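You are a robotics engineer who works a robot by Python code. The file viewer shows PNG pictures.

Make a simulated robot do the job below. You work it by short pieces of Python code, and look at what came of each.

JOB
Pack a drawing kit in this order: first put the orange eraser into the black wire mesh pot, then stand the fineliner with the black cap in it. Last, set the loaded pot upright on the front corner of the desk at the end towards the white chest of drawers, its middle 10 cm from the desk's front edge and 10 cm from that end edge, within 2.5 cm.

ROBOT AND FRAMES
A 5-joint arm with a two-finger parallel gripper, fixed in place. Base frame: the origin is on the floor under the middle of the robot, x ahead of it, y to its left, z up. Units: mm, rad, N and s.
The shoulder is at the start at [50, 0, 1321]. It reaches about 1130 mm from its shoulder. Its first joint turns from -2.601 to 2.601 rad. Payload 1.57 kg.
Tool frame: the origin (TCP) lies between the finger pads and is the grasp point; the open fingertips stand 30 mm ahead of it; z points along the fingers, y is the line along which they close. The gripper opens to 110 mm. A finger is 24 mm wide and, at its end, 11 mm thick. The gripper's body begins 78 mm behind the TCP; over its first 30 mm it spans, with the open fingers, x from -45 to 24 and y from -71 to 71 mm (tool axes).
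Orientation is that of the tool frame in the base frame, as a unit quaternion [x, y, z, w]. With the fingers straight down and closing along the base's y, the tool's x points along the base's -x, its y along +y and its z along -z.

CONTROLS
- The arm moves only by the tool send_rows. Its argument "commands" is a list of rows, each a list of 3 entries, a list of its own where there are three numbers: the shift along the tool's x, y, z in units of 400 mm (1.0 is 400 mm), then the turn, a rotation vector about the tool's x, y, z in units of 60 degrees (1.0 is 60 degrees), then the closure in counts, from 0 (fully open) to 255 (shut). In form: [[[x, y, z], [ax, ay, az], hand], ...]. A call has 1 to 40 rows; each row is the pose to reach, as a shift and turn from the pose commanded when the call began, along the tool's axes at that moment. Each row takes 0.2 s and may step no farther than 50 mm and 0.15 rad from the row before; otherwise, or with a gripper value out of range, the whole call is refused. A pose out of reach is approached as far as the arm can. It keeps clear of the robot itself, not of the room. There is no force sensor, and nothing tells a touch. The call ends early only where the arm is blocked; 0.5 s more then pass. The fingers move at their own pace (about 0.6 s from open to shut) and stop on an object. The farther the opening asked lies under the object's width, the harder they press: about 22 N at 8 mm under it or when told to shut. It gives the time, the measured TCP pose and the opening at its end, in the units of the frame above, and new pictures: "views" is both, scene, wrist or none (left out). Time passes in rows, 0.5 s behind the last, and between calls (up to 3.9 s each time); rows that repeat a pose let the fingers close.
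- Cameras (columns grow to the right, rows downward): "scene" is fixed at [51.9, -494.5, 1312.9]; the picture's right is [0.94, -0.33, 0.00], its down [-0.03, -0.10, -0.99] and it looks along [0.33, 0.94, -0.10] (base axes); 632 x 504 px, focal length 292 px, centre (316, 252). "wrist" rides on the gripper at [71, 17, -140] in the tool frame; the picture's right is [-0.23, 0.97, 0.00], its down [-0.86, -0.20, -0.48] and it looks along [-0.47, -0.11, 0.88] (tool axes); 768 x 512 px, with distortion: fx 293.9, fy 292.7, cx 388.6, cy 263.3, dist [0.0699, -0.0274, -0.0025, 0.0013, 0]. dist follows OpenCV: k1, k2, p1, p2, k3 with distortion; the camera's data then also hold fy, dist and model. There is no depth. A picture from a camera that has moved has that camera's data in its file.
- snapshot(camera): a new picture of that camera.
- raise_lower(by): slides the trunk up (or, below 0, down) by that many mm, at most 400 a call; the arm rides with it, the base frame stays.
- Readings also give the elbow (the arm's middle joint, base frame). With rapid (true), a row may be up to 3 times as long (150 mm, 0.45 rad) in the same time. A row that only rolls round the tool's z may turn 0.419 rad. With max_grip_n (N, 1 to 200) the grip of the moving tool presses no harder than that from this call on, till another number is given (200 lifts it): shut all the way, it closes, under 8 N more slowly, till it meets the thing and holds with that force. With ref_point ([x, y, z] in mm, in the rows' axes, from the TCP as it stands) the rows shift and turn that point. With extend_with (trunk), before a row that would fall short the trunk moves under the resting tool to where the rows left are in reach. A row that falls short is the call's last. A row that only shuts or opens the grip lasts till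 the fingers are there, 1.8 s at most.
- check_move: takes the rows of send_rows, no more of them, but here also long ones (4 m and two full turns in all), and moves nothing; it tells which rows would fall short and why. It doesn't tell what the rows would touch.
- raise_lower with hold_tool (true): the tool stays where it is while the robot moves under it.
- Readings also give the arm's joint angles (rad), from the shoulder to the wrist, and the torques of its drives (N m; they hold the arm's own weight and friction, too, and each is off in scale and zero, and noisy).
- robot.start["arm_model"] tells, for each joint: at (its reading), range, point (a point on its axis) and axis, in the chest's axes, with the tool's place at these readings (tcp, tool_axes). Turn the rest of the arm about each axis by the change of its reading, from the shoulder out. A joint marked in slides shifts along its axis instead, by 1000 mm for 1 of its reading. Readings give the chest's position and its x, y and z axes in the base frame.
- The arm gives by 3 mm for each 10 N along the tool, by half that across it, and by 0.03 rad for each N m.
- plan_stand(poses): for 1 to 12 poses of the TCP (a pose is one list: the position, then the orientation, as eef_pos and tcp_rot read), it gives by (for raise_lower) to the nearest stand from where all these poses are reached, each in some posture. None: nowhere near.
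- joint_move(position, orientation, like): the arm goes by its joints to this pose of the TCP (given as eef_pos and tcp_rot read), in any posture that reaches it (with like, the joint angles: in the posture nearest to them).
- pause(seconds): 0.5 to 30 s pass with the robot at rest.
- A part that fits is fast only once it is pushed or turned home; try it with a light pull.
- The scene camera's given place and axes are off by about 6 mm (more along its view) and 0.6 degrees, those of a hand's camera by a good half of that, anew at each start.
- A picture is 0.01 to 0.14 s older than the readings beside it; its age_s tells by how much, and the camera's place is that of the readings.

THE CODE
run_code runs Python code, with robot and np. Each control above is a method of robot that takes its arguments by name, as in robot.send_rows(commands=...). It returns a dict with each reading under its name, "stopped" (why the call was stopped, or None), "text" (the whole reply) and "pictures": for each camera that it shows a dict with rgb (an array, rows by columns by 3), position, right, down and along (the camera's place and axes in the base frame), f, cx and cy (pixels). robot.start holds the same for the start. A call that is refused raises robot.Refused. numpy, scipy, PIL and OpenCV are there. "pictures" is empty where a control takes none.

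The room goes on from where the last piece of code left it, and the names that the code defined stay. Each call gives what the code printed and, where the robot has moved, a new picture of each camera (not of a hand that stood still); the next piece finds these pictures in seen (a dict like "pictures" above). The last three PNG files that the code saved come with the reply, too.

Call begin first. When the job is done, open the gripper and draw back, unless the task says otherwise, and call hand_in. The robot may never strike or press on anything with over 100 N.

Request:
begin()

```text
The code runs in /workdir/runs/start0.
time_s: 0.0
eef_pos: [244.7, 536.6, 1082.2]
tcp_rot: [0.0, 1.0, 0.0, 0.0]
opening: 109.8
joint angles: [-1.223, 0.0, 0.0, 0.051, 0.0, -1.571, 1.223]
joint torques: [-0.05, -0.03, -0.08, -0.35, 0.02, -0.01, 0.01]
elbow: [210.6, 442.2, 1319.0]
trunk travel left (down, up): [-816.0, 154.0]
chest position: [0.1, 0.7, 1320.6]
chest axes: [[1.0, 0.0, 0.0], [0.0, 1.0, -0.0001], [0.0, 0.0001, 1.0]]
at 0 s; pictures: scene, wrist
```

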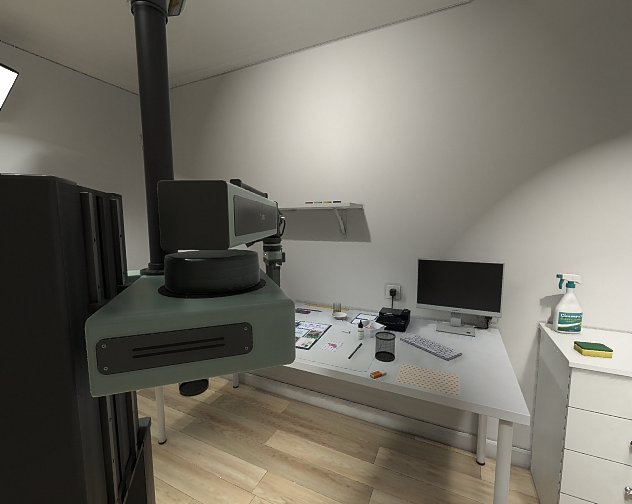

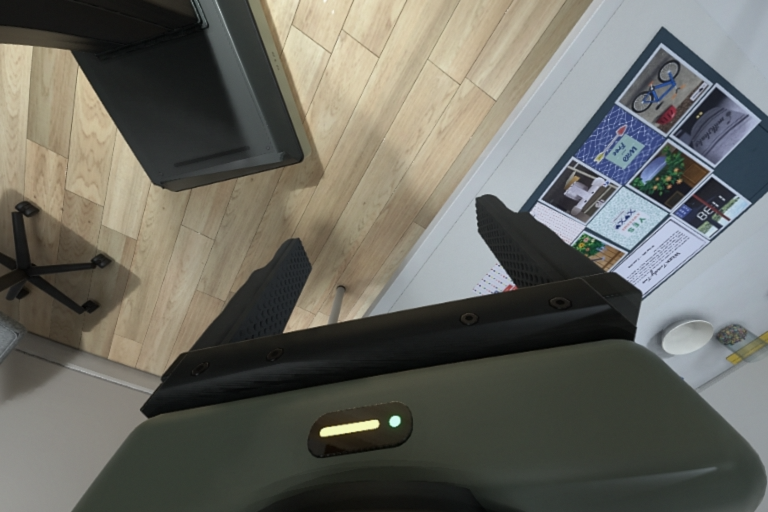

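```python
from PIL import Image
import json
s=robot.start
for k,v in s.items():
    if k!='pictures': print(k, v)
for c,p in s['pictures'].items():
    print(c,{k:v for k,v in p.items() if k!='rgb'})
im=Image.fromarray(s['pictures']['scene']['rgb'])
im.crop((280,250,560,440)).resize((1400,950),Image.LANCZOS).save('a.png')
```

```text
stopped None
text time_s: 0.0
eef_pos: [244.7, 536.6, 1082.2]
tcp_rot: [0.0, 1.0, 0.0, 0.0]
opening: 109.8
joint angles: [-1.223, 0.0, 0.0, 0.051, 0.0, -1.571, 1.223]
joint torques: [-0.05, -0.03, -0.08, -0.35, 0.02, -0.01, 0.01]
elbow: [210.6, 442.2, 1319.0]
trunk travel left (down, up): [-816.0, 154.0]
chest position: [0.1, 0.7, 1320.6]
chest axes: [[1.0, 0.0, 0.0], [0.0, 1.0, -0.0001], [0.0, 0.0001, 1.0]]
time_s 0.0
eef_pos [244.7, 536.6, 1082.2]
tcp_rot [0.0, 1.0, 0.0, 0.0]
opening 109.8
joint angles [-1.223, 0.0, 0.0, 0.051, 0.0, -1.571, 1.223]
joint torques [-0.05, -0.03, -0.08, -0.35, 0.02, -0.01, 0.01]
elbow [210.6, 442.2, 1319.0]
trunk travel left (down, up) [-816.0, 154.0]
chest position [0.1, 0.7, 1320.6]
chest axes [[1.0, 0.0, 0.0], [0.0, 1.0, -0.0001], [0.0, 0.0001, 1.0]]
arm_model {'at': [-1.2233, 0.00017, 0.0, 0.05079, 0.0, -1.5708, 1.22313], 'range': [[-2.56563, 2.56563], [0.0, 0.0], [0.0, 0.0], [0.0, 0.38397], [-2.86234, 2.86234], [-2.00713, 2.00713], [-3.00197, 3.00197]], 'point': [[50.1, -0.1, -109.8], [50.1, -0.1, 0.2], [186.3, 376.0, 0.2], [210.4, 442.5, 0.2], [210.4, 442.5, 0.2], [244.5, 536.6, 0.2], [244.5, 536.6, -64.8]], 'axis': [[0.0, 0.0001, -1.0], [0.0, 0.0, 0.0], [0.0, 0.0, 0.0], [0.3406, 0.9402, 0.0001], [0.3406, 0.9402, 0.0001], [0.9402, -0.3406, 0.0], [0.0, 0.0, -1.0]], 'slides': [False, False, False, True, False, False, False], 'tcp': [244.5, 536.6, -237.8], 'tool_axes': [[-1.0, 0.0, 0.0], [0.0, 1.0, 0.0], [0.0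, 0.0, -1.0]]}
scene {'position': array([  51.9, -494.5, 1312.9]), 'right': array([ 0.944, -0.33 ,  0.   ]), 'down': array([-0.0341, -0.0976, -0.9946]), 'along': array([ 0.3282,  0.9389, -0.1034]), 'f': 292.4, 'cx': 316.0, 'cy': 252.0, 'age_s': 0.02}
wrist {'position': array([ 173. ,  552.4, 1223. ]), 'right': array([0.2263, 0.974 , 0.0013]), 'down': array([ 0.8548, -0.1993,  0.4793]), 'along': array([ 0.4672, -0.1073, -0.8776]), 'f': 293.9, 'cx': 388.6, 'cy': 263.3, 'fy': 292.7, 'dist': array([ 0.0699, -0.0274, -0.0025,  0.0013,  0.    ]), 'model': 'radial', 'age_s': 0.039}
at 0 s; pictures: a.png
```

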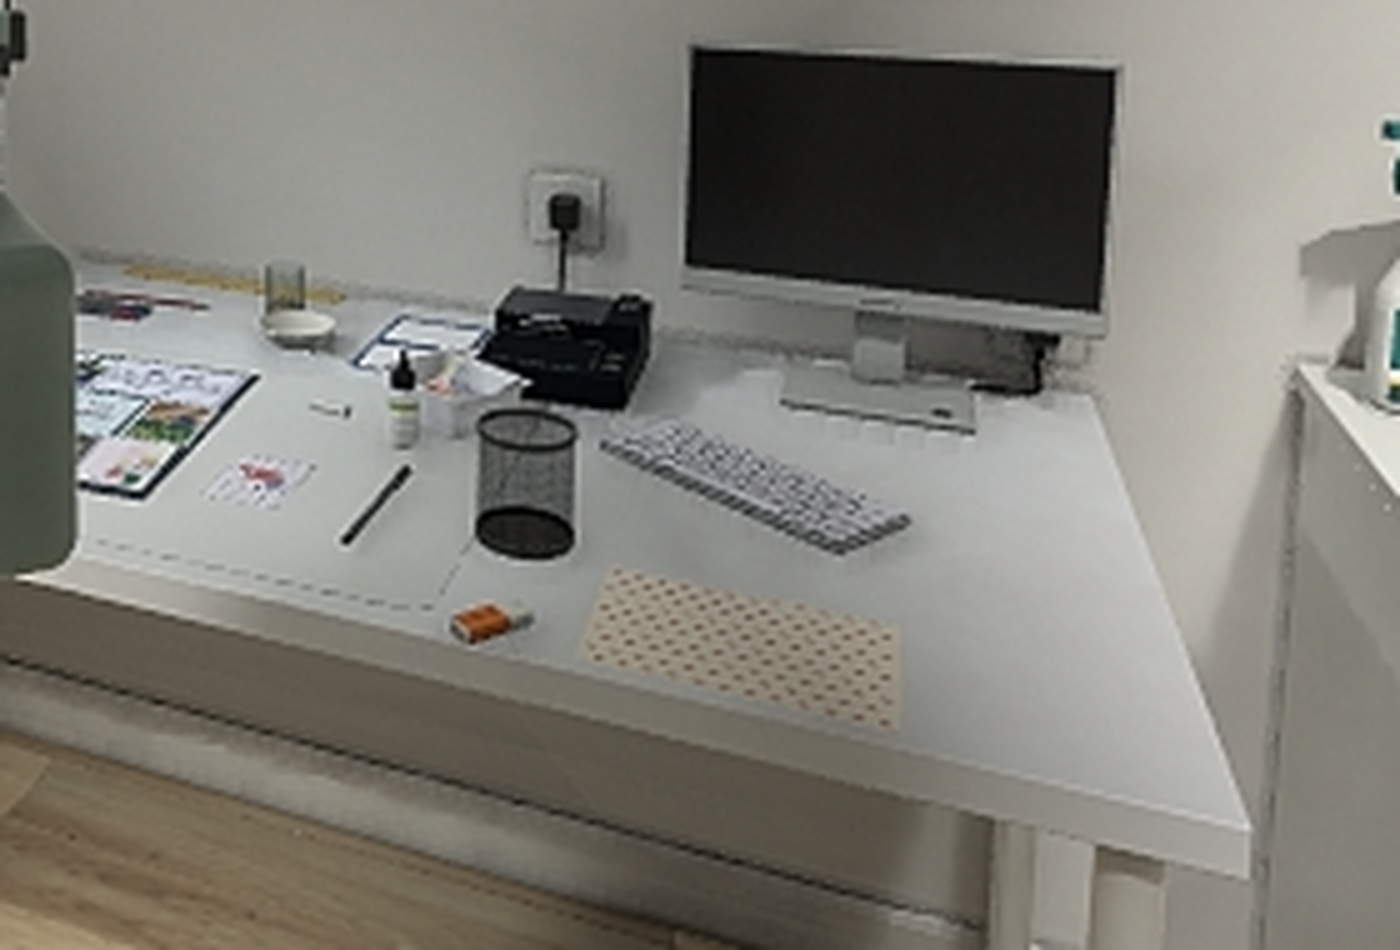

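```python
import cv2
from scipy.spatial.transform import Rotation as Rot
np.set_printoptions(precision=3,suppress=True)
def ray(p,u,v):
    if 'dist' in p:
        K=np.array([[p['f'],0,p['cx']],[0,p['fy'],p['cy']],[0,0,1]])
        x,y=cv2.undistortPoints(np.array([[[u,v]]],float),K,np.array(p['dist']))[0,0]
    else:
        x=(u-p['cx'])/p['f'];y=(v-p['cy'])/p['f']
    d=np.array(p['along'])+x*np.array(p['right'])+y*np.array(p['down'])
    return np.array(p['position']),d/np.linalg.norm(d)
def onz(p,u,v,z):
    o,d=ray(p,u,v); return o+d*(z-o[2])/d[2]
def proj(p,X):
    X=np.atleast_2d(np.array(X,float))-p['position']
    c=np.stack([X@p['right'],X@p['down'],X@p['along']],1)
    if 'dist' in p:
        K=np.array([[p['f'],0,p['cx']],[0,p['fy'],p['cy']],[0,0,1]])
        return cv2.projectPoints(c,np.zeros(3),np.zeros(3),K,np.array(p['dist']))[0][:,0]
    return np.stack([p['cx']+p['f']*c[:,0]/c[:,2],p['cy']+p['f']*c[:,1]/c[:,2]],1)
def tri(obs):
    A=np.zeros((3,3));b=np.zeros(3)
    rs=[ray(*o) for o in obs]
    for o,d in rs:
        M=np.eye(3)-np.outer(d,d);A+=M;b+=M@o
    X=np.linalg.solve(A,b)
    return X,[float(np.linalg.norm(np.cross(X-o,d))) for o,d in rs]
sc=s['pictures']['scene']
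for n,uv in dict(eraser=(377,376),pot=(385,357),pen1=(349,358),pen2=(361,344),corner=(530,415),back=(499,329),fe=(296,366)).items():
    print(n,onz(sc,*uv,740))
for rows in ([[[0,0,0.25],[0,0,0],0]],[[[0,0,0.05],[0,0,0],0]],[[[-0.6,-0.3,0],[0,0,0],0]]):
    print(robot.check_move(commands=rows)['text'])
```

```text
eraser [608.97  409.451 740.   ]
pot [722.025 532.957 740.   ]
pen1 [573.454 575.181 740.   ]
pen2 [688.666 685.327 740.   ]
corner [922.843  65.449 740.   ]
back [1479.034  613.716  740.   ]
fe [343.891 582.572 740.   ]
would fall short: row 1 (row 1: the arm can't take that pose from this posture; short by 100.0 mm and 0.0 rad; the last pose is in reach with the trunk moved by -100.0 mm; with extend_with the robot looks for a place from which the rows are in reach)
would fall short: row 1 (row 1: the arm can't take that pose from this posture; short by 20.0 mm and 0.0 rad; no clear posture reaches the last pose from here; with extend_with the robot looks for a place from which the rows are in reach)
every row is in reach
at 0 s; pictures: scene, wrist
```

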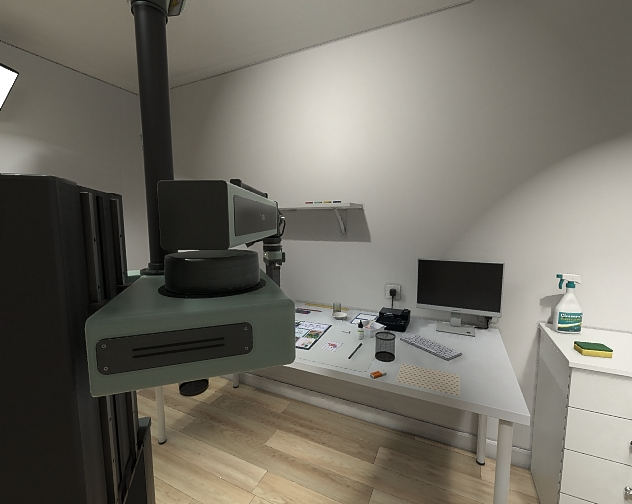

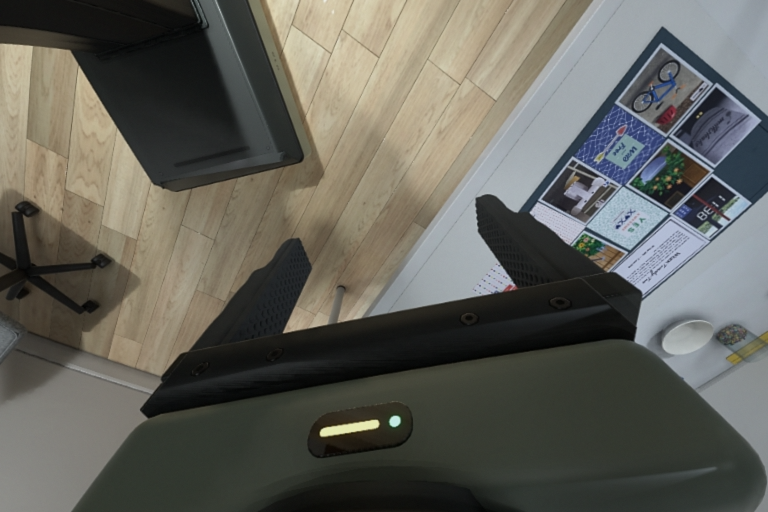

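```python
ST={'r':robot.start,'hand':0}
def cur():
    r=ST['r'];return np.array(r['eef_pos'],float),Rot.from_quat(r['tcp_rot'])
def show(r):
    print('t',r['time_s'],'pos',r['eef_pos'],'rot',r['tcp_rot'],'open',r['opening'],'q',r['joint angles'],'tq',r['joint torques'],'stopped',r['stopped'])
def Rdown(yaw):
    # yaw (deg): heading of tool +x in base
    c,s_=np.cos(np.radians(yaw)),np.sin(np.radians(yaw))
    x=np.array([c,s_,0]);z=np.array([0,0,-1.]);y=np.cross(z,x)
    return Rot.from_matrix(np.stack([x,y,z],1))
def mkrows(poses,hand):
    P,R=cur();rows=[]
    for p,r in poses:
        rows.append([list(map(float,R.inv().apply(p-P)/400)),list(map(float,(R.inv()*r).as_rotvec()/np.radians(60))),int(hand)])
    return rows
def go(xy,R1=None,step=30,astep=0.1,views='none',hold=1,**kw):
    P,R=cur()
    if R1 is None:R1=R
    P1=np.array([xy[0],xy[1],P[2]])
    rv=(R.inv()*R1).as_rotvec()
    n=int(max(1,np.ceil(np.linalg.norm(P1-P)/step),np.ceil(np.linalg.norm(rv)/astep)))
    poses=[(P+(P1-P)*k/n,R*Rot.from_rotvec(rv*k/n)) for k in range(1,n+1)]
    poses+= [poses[-1]]*hold
    rows=mkrows(poses,ST['hand'])
    c=robot.check_move(commands=rows)['text']
    if 'every row' not in c:
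        print('CHECK',c); return None
    r=robot.send_rows(commands=rows,views=views,**kw);ST['r']=r;show(r);return r
def lift(by):
    r=robot.raise_lower(by=float(by));ST['r']=r;show(r);return r
def toz(z):
    return lift(z-cur()[0][2])
def grip(h,n=4,**kw):
    ST['hand']=h
    r=robot.send_rows(commands=[[[0,0,0],[0,0,0],int(h)]]*n,views='none',**kw);ST['r']=r;show(r);return r
PICS={}
def snap(name,cam='wrist'):
    r=robot.snapshot(camera=cam);p=r['pictures'][cam];PICS[name]=p;return p
def crop(p,box,sc_=4,fn='a.png'):
    im=Image.fromarray(p['rgb']).crop(box);im=im.resize((int(im.width*sc_),int(im.height*sc_)),Image.BICUBIC);im.save(fn)
go((720,520),Rdown(180))
p=snap('w1')
print({k:v for k,v in p.items() if k!='rgb'})
```

```text
t 3.8 pos [719.5, 519.1, 1082.4] rot [0.0, 1.0, 0.0, -0.001] open 109.8 q [-0.658, 0.0, 0.0, 0.328, 0.0, -1.573, 0.658] tq [-0.3, -0.01, -0.08, 0.23, -0.07, 0.07, 0.05] stopped None
{'position': array([ 649.8,  535.3, 1224.6]), 'right': array([0.227, 0.974, 0.   ]), 'down': array([ 0.856, -0.199,  0.477]), 'along': array([ 0.465, -0.108, -0.879]), 'f': 293.9, 'cx': 388.6, 'cy': 263.3, 'fy': 292.7, 'dist': array([ 0.07 , -0.027, -0.003,  0.001,  0.   ]), 'model': 'radial', 'age_s': 0.025}
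at 4 s; pictures: scene, wrist
```

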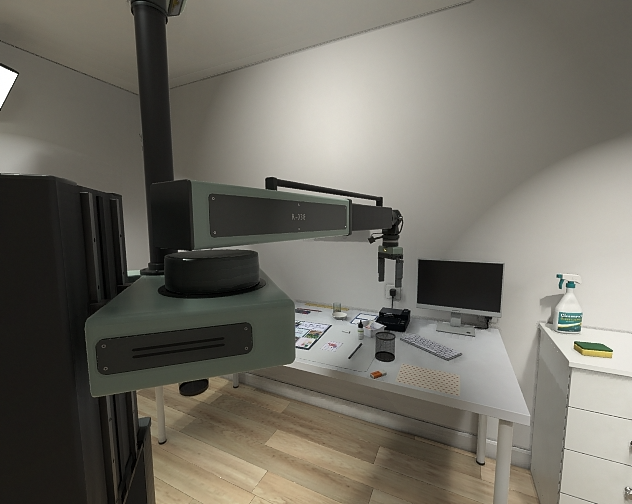

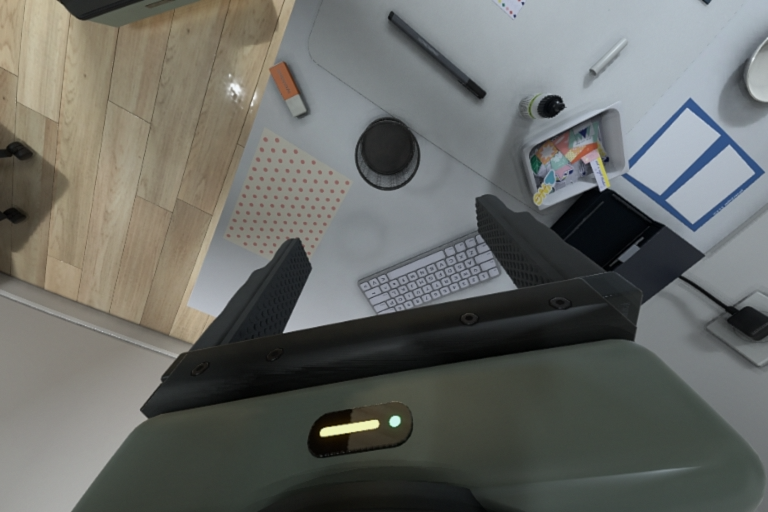

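```python
crop(PICS['w1'],(240,0,660,240),3.5,'a.png')
go((600,560),Rdown(180));snap('w2')
Image.fromarray(PICS['w2']['rgb']).resize((1536,1024),Image.BICUBIC).save('b.png')
go((850,250),Rdown(180));snap('w3')
Image.fromarray(PICS['w3']['rgb']).resize((1536,1024),Image.BICUBIC).save('c.png')
```

```text
t 5.2 pos [599.2, 561.8, 1081.3] rot [0.0, 1.0, -0.001, 0.002] open 109.8 q [-0.796, 0.0, 0.0, 0.265, -0.003, -1.569, 0.796] tq [0.7, -0.04, -0.07, -0.53, 0.07, -0.11, -0.03] stopped None
t 8.5 pos [850.7, 248.2, 1081.6] rot [0.0, 1.0, -0.001, -0.002] open 109.8 q [-0.3, 0.0, 0.0, 0.318, 0.002, -1.571, 0.3] tq [0.04, -0.03, -0.07, 0.47, -0.07, 0.08, 0.05] stopped None
at 9 s; pictures: scene, wrist, a.png, b.png, c.png
```

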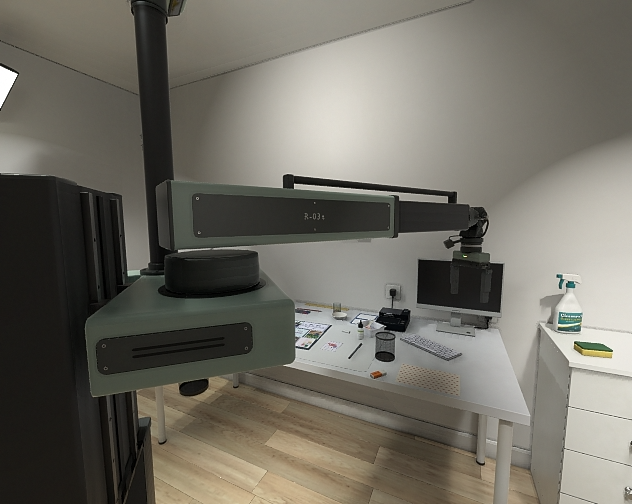

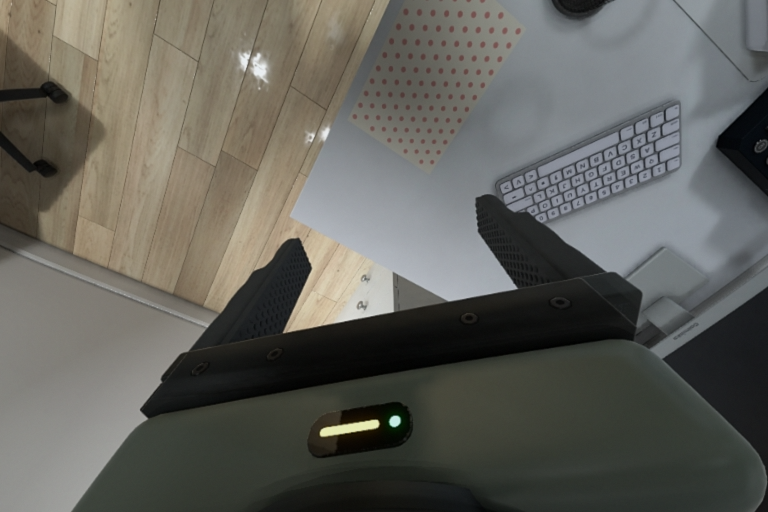

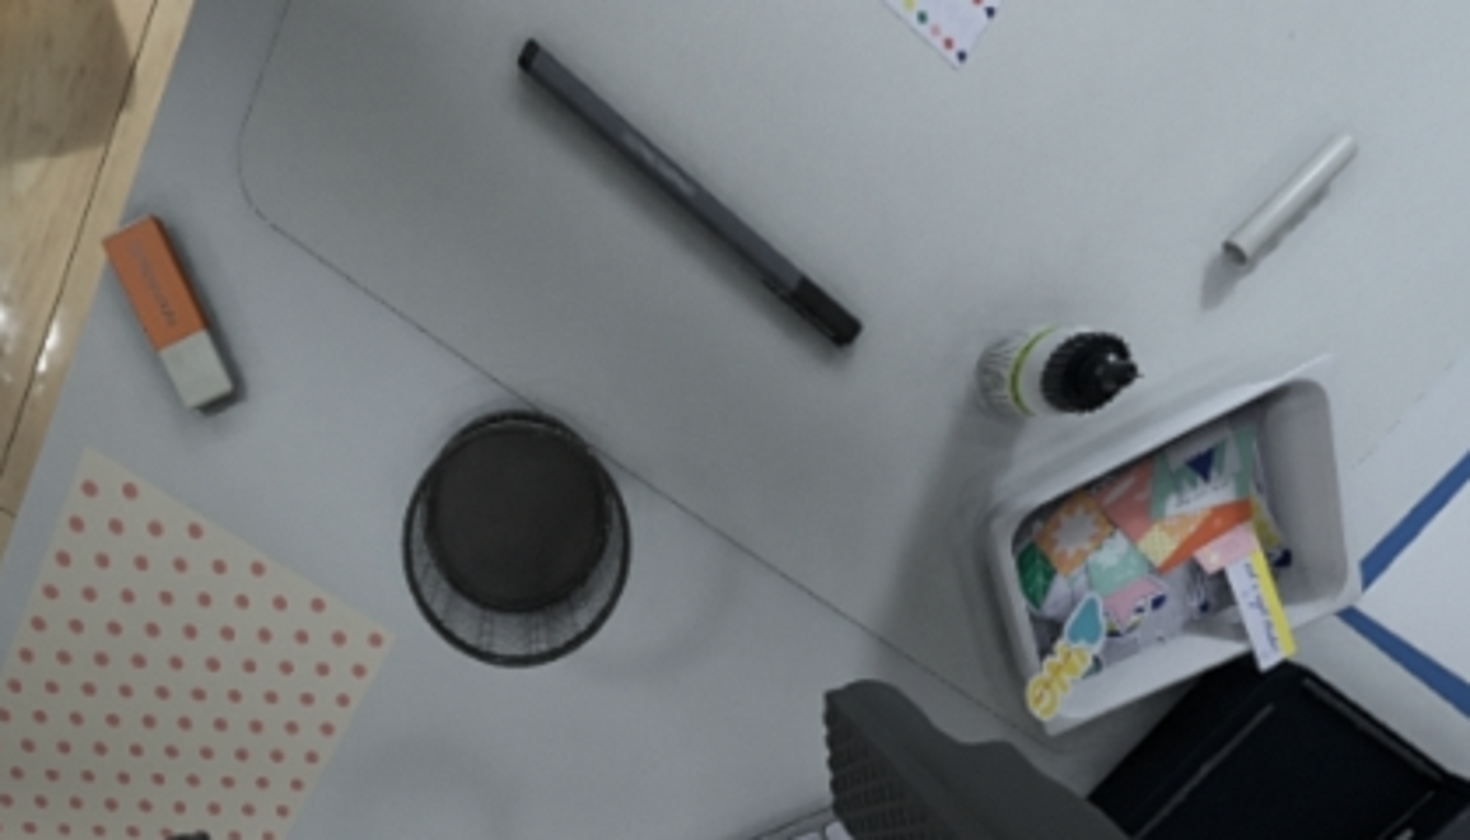

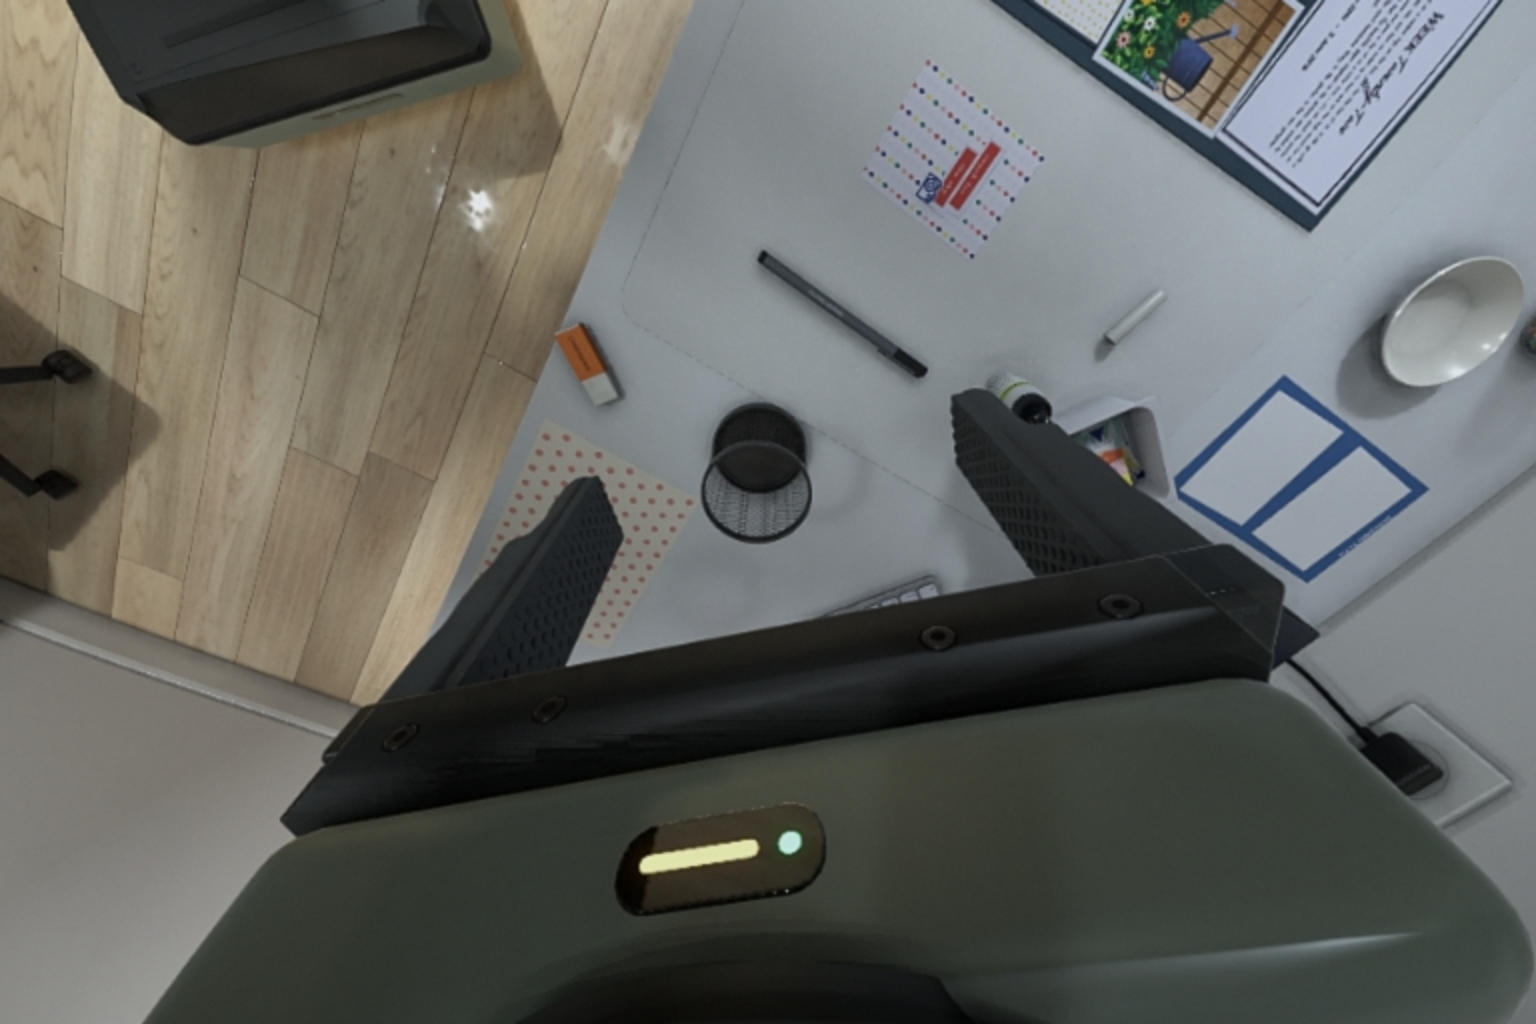

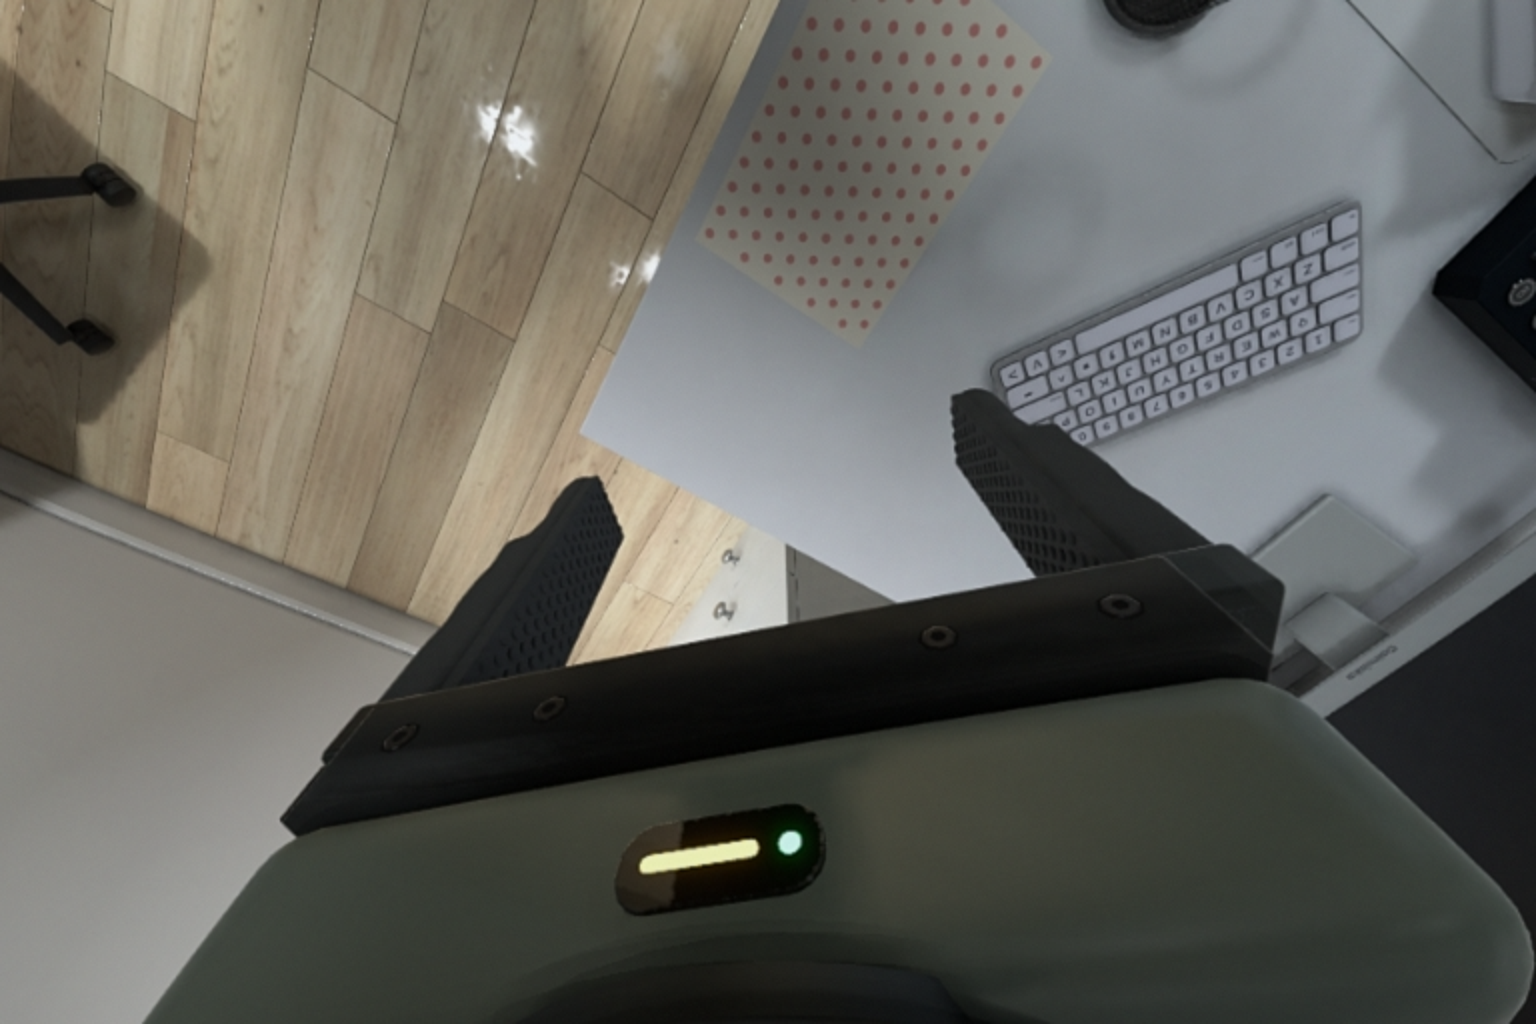

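```python
w1,w2,w3=PICS['w1'],PICS['w2'],PICS['w3']
def A(u,v):return (w1,240+u/3.5-.5,v/3.5-.5)
def B(u,v):return (w2,u/2-.5,v/2-.5)
def C(u,v):return (w3,u/2-.5,v/2-.5)
print('paper in',tri([A(394,638),B(697,500),C(1053,58)]))
print('paper in dot',tri([A(376,639),B(688,501),C(1036,62)]))
print('paper er',tri([A(88,447),B(546,420)]))
print('sticker',tri([A(960,68),B(972,260)]))
print('pen tail',tri([A(526,50),B(762,256)]))
print('pen cap',tri([A(852,336),B(924,373)]))
print('pot rim',tri([A(517,545),B(756,491)]))
print('pot base',tri([A(517,513),B(759,448)]))
print('eraser c1',tri([A(103,241),B(556,337)]))
print('eraser c3',tri([A(192,408),B(596,405)]))
print('desk corner',tri([(w1,187,305),C(580,432),(sc,530,415)]))
```

```text
paper in (array([744.8  , 451.91 , 737.802]), [1.587469839355855, 1.5463051393953733, 0.5436910790300654])
paper in dot (array([744.28 , 442.849, 735.281]), [1.1993468473285178, 0.8626167273425177, 0.4171140297387556])
paper er (array([642.608, 348.381, 735.525]), [0.49140114106704874, 0.49140114106695015])
sticker (array([600.959, 709.11 , 735.303]), [0.006313954442701735, 0.006313954442616889])
pen tail (array([560.788, 557.896, 743.141]), [0.6342253660057245, 0.6342253660055518])
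pen cap (array([674.95 , 665.721, 738.06 ]), [0.12279523404259088, 0.12279523404263754])
pot rim (array([707.112, 519.834, 825.609]), [0.2655786401948362, 0.2655786401946411])
pot base (array([707.041, 519.515, 737.566]), [0.21506413295352952, 0.21506413295370475])
eraser c1 (array([579.766, 389.613, 748.32 ]), [0.7496575222692319, 0.749657522269178])
eraser c3 (array([638.151, 398.025, 742.741]), [0.39179962830876586, 0.39179962830860127])
desk corner (array([909.246,  62.121, 742.528]), [3.456524769012773, 3.5054839753259492, 6.192959096637037])
at 9 s; pictures: none, as the robot has not moved
```

```python
def snap(name,cam='wrist'):
    r=robot.snapshot(camera=cam);p=r['pictures'][cam];PICS[name]=p
    p['P'],p['R']=cur()
    return p
go((720,450),Rdown(200))
toz(970)
snap('c1')
go((660,560),Rdown(225));snap('c2')
go((640,400),Rdown(270));snap('c3')
go((620,480),Rdown(330));snap('c4')
def sheet(names,fn='a.png',cols=2):
    ims=[PICS[n]['rgb'] for n in names]
    while len(ims)%cols: ims.append(np.zeros_like(ims[0]))
    Image.fromarray(np.vstack([np.hstack(ims[i:i+cols]) for i in range(0,len(ims),cols)])).save(fn)
sheet(['c1','c2','c3','c4'])
```

```text
t 10.7 pos [721.4, 451.0, 1082.8] rot [-0.174, 0.985, 0.001, 0.002] open 109.8 q [-0.593, 0.0, 0.0, 0.286, -0.002, -1.566, 0.243] tq [-0.65, -0.02, -0.07, 0.19, 0.1, 0.07, 0.04] stopped None
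t 12.5 pos [720.4, 451.6, 969.1] rot [-0.174, 0.985, 0.002, 0.002] open 109.8 q [-0.592, 0.0, 0.0, 0.286, 0.002, -1.566, 0.243] tq [0.08, -0.03, -0.08, -0.21, 0.01, -0.02, 0.01] stopped None
t 13.9 pos [659.9, 560.2, 969.8] rot [-0.38, 0.925, -0.002, 0.0] open 109.8 q [-0.744, 0.0, 0.0, 0.307, -0.003, -1.573, -0.038] tq [-0.44, 0.0, -0.07, 0.39, 0.09, 0.07, 0.05] stopped None
t 16.1 pos [641.3, 398.0, 970.8] rot [0.708, -0.706, -0.003, -0.001] open 109.8 q [-0.592, 0.0, 0.0, 0.192, 0.005, -1.569, -0.981] tq [0.53, -0.02, -0.09, -0.43, -0.08, -0.12, 0.06] stopped None
t 18.9 pos [620.0, 482.7, 970.4] rot [0.967, -0.255, 0.001, 0.001] open 109.8 q [-0.703, 0.0, 0.0, 0.225, -0.002, -1.574, -1.923] tq [0.39, -0.01, -0.05, -0.49, 0.02, -0.05, 0.05] stopped None
at 19 s; pictures: scene, wrist, a.png
```

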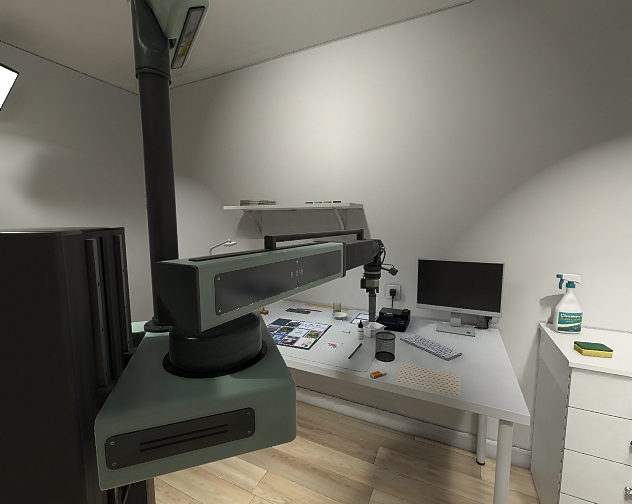

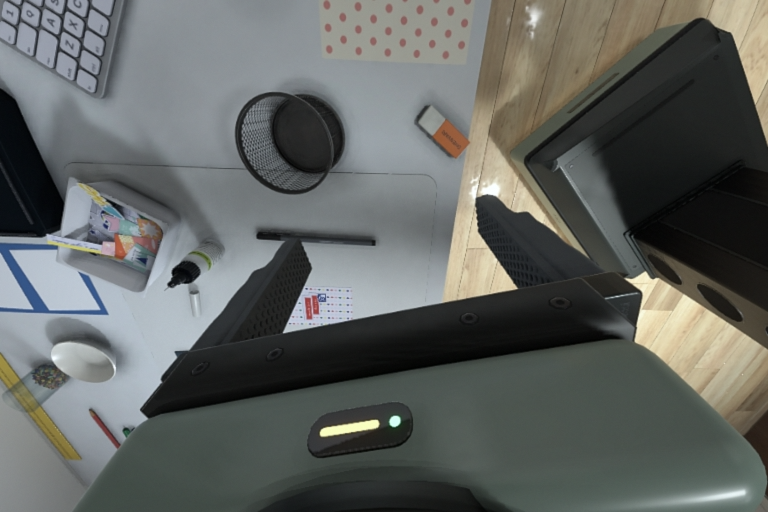

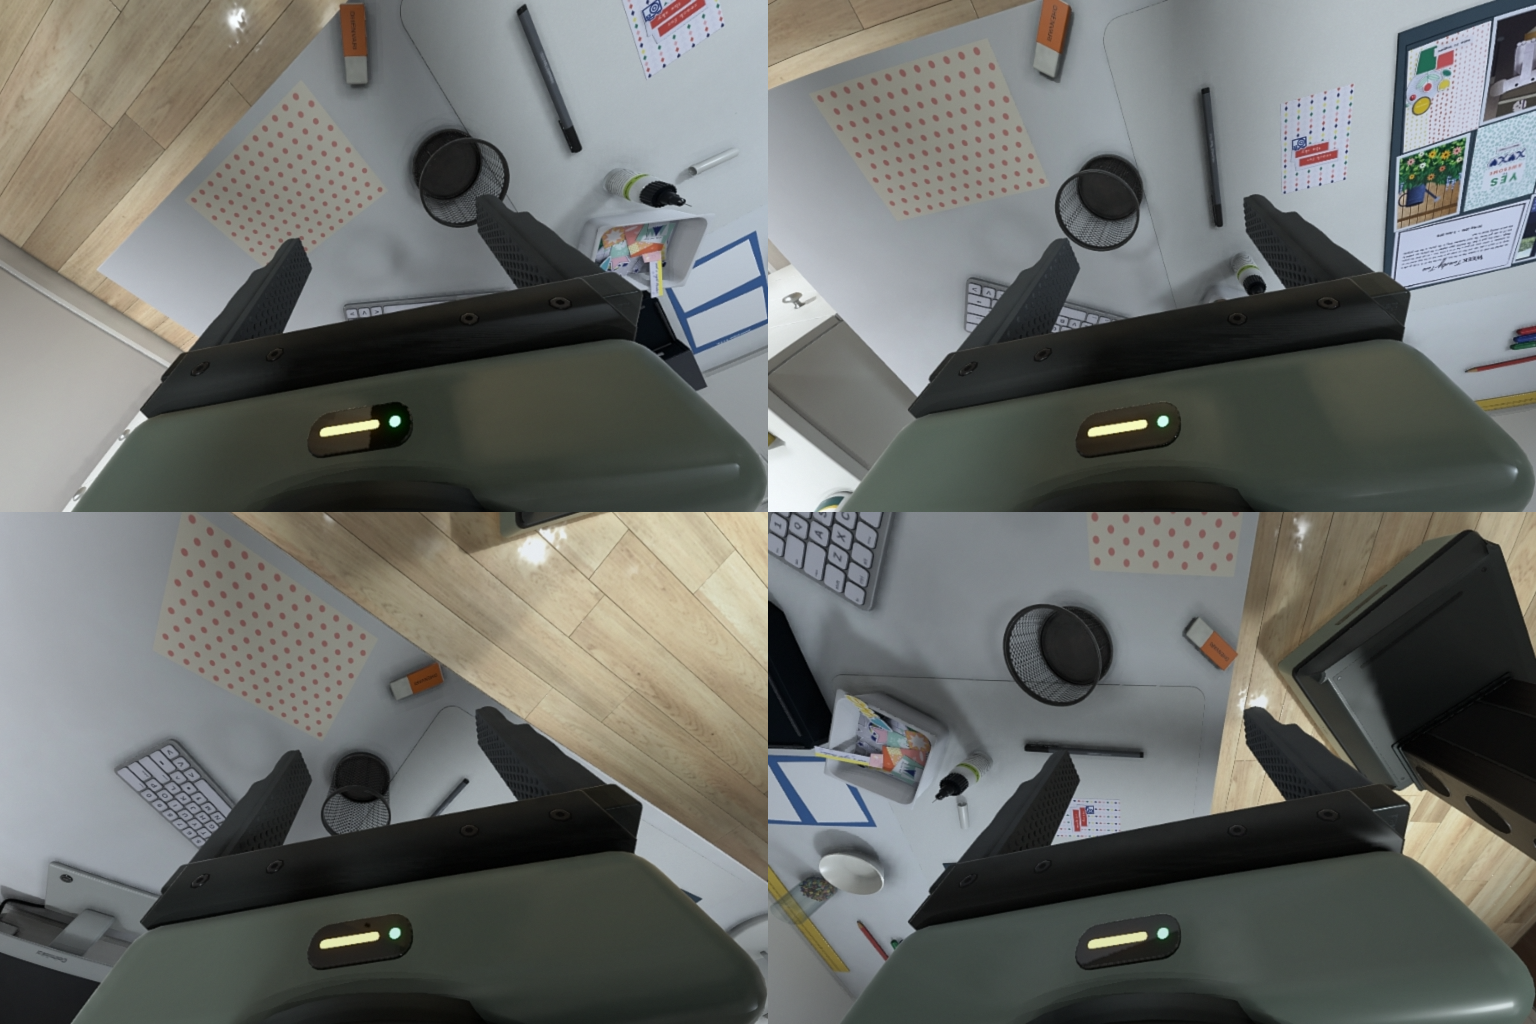

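```python
L=238.0
def gow(xy,R1,step=30,astep=0.1,hold=1,**kw):
    # xy: TCP target xy ; wrist height stays
    P,R=cur();W=P-L*R.as_matrix()[:,2]
    z1=R1.as_matrix()[:,2]
    W1=np.array([xy[0]-L*z1[0],xy[1]-L*z1[1],W[2]])
    rv=(R.inv()*R1).as_rotvec()
    n=int(max(1,np.ceil((np.linalg.norm(W1-W)+L*np.linalg.norm(z1-R.as_matrix()[:,2]))/step),np.ceil(np.linalg.norm(rv)/astep)))
    poses=[]
    for k in range(1,n+1):
        r=R*Rot.from_rotvec(rv*k/n);poses.append((W+(W1-W)*k/n+L*r.as_matrix()[:,2],r))
    poses+=[poses[-1]]*hold
    rows=mkrows(poses,ST['hand'])
    c=robot.check_move(commands=rows)['text']
    if 'every row' not in c:
        print('CHECK',c); return None
    r=robot.send_rows(commands=rows,views='none',**kw);ST['r']=r;show(r);return r
def Ry(deg):return Rot.from_rotvec([0,np.radians(deg),0])
def Rx(deg):return Rot.from_rotvec([np.radians(deg),0,0])
gow((740,380),Rdown(320));snap('c5')
gow((720,400),Rdown(260)*Ry(-25));snap('c6')
gow((780,330),Rdown(180)*Ry(-30));snap('c7')
gow((790,300),Rdown(130));snap('c8')
gow((740,380),Rdown(200)*Ry(15));snap('c9')
gow((520,760),Rdown(235)*Ry(-25));snap('c10')
sheet(['c5','c6','c7','c8','c9','c10'])
```

```text
t 20.6 pos [738.0, 375.3, 970.2] rot [0.939, -0.345, -0.001, 0.0] open 109.8 q [-0.501, 0.0, 0.0, 0.265, 0.002, -1.571, -1.939] tq [-0.4, -0.02, -0.07, -0.12, -0.09, 0.08, 0.05] stopped None
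t 23.5 pos [720.0, 401.0, 991.6] rot [-0.627, 0.748, 0.14, 0.167] open 109.8 q [-0.435, 0.0, 0.0, 0.199, 0.365, -1.323, -1.007] tq [-0.52, -0.01, -0.07, 0.43, 0.4, 0.35, 0.03] stopped None
t 26.9 pos [779.8, 330.9, 1001.4] rot [0.001, 0.966, 0.0, 0.258] open 109.8 q [-0.496, 0.0, 0.0, 0.176, -0.267, -1.115, 0.559] tq [0.26, -0.03, -0.07, 0.28, -0.23, 0.45, -0.03] stopped None
t 29.6 pos [789.6, 300.7, 970.6] rot [0.423, 0.906, -0.003, 0.001] open 109.8 q [-0.386, 0.0, 0.0, 0.281, -0.003, -1.574, 1.257] tq [0.49, -0.02, -0.07, -0.51, 0.06, -0.04, -0.03] stopped None
t 32.7 pos [740.9, 379.5, 978.2] rot [-0.176, 0.976, -0.024, -0.127] open 109.8 q [-0.492, 0.0, 0.0, 0.328, 0.035, -1.826, 0.14] tq [-0.2, -0.01, -0.08, -0.17, 0.01, -0.25, 0.02] stopped None
t 37.3 pos [519.5, 760.0, 992.5] rot [-0.451, 0.866, 0.1, 0.191] open 109.8 q [-1.025, 0.0, 0.0, 0.274, -0.028, -1.136, 0.072] tq [0.57, -0.01, -0.08, -0.05, 0.05, 0.58, -0.03] stopped None
at 37 s; pictures: scene, wrist, a.png
```

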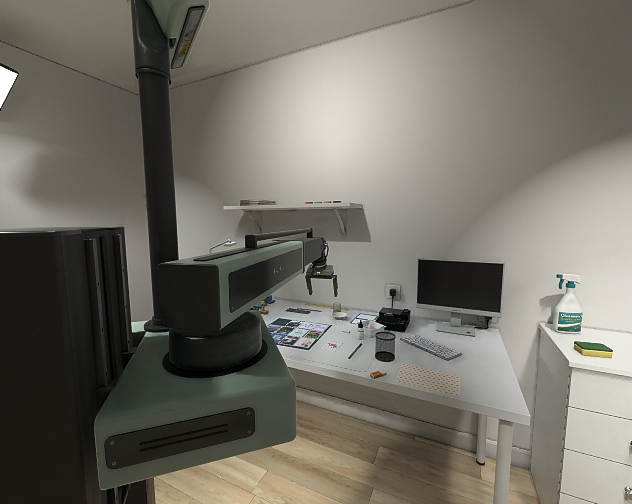

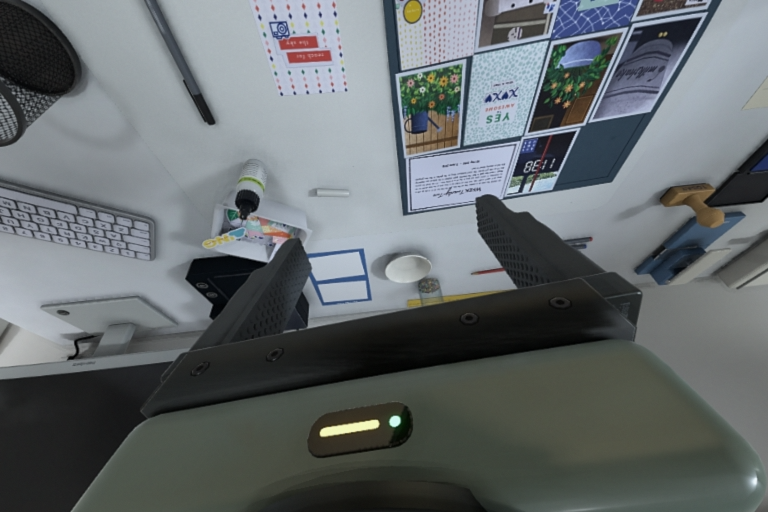

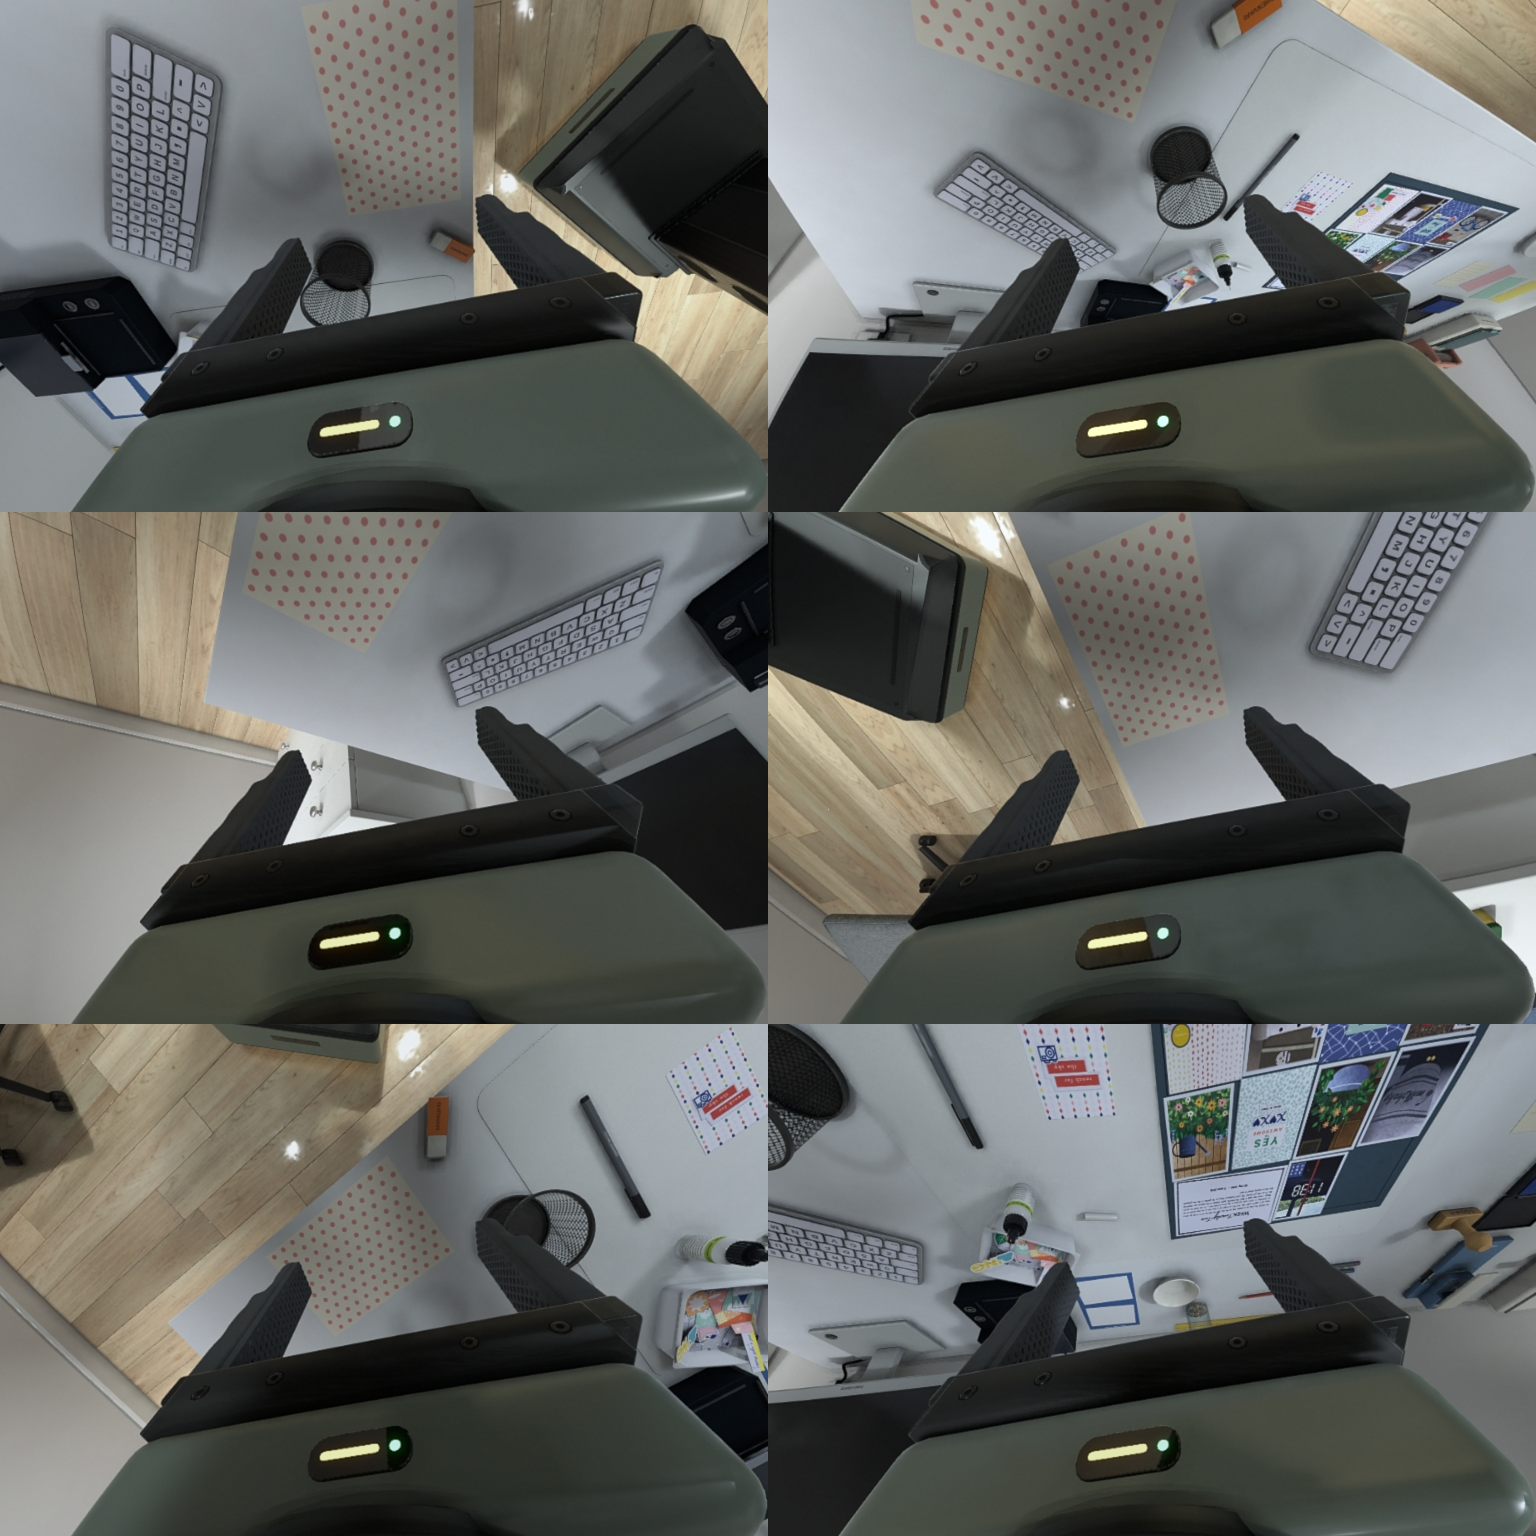

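```python
gow((470,850),Rdown(250)*Ry(-30));snap('c11')
crop(PICS['c11'],(250,80,650,330),3.5,'b.png')
from scipy import ndimage as ndi
def dots(p):
    im=p['rgb'].astype(float)
    red=(im[...,0]-im[...,1])/(im.sum(2)/3+10)
    m=red>0.13
    lab,n=ndi.label(m)
    out=[]
    for i,sl in enumerate(ndi.find_objects(lab)):
        mm=lab[sl]==i+1
        if not 6<mm.sum()<200: continue
        if sl[0].start<2 or sl[1].start<2: continue
        w=red[sl]*mm
        v,u=ndi.center_of_mass(w);u+=sl[1].start;v+=sl[0].start
        X=onz(p,u,v,735)
        a=(X[:2]-[642.6,348.4])@np.array([0.711,0.703]);b=(X[:2]-[642.6,348.4])@np.array([0.703,-0.711])
        if -5<a<155 and -5<b<230: out.append((u,v,X[0],X[1]))
    return np.array(out)
names=['w1','w2','w3']+['c%d'%i for i in range(1,10)]
D={n:dots(PICS[n]) for n in names}
print({n:len(D[n]) for n in names})
img=np.full((1000,1000,3),255,np.uint8)
cols=[(255,0,0),(0,160,0),(0,0,255),(200,150,0),(200,0,200),(0,180,180),(0,0,0),(120,120,120),(255,120,120),(120,255,120),(120,120,255),(100,50,0)]
for n,c in zip(names,cols):
    for d in D[n]: cv2.circle(img,(int((d[2]-630)*3.2),int((480-d[3])*3.2)),2,c,-1)
Image.fromarray(img).save('a.png')
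```

```text
t 38.9 pos [472.4, 851.7, 1002.2] rot [-0.551, 0.793, 0.149, 0.214] open 109.8 q [-1.094, 0.0, 0.0, 0.311, 0.073, -1.047, -0.141] tq [0.43, 0.0, -0.06, -0.37, 0.09, 0.61, 0.02] stopped None
{'w1': 101, 'w2': 21, 'w3': 108, 'c1': 113, 'c2': 120, 'c3': 120, 'c4': 24, 'c5': 116, 'c6': 58, 'c7': 68, 'c8': 119, 'c9': 116}
at 39 s; pictures: scene, wrist, b.png, a.png
```

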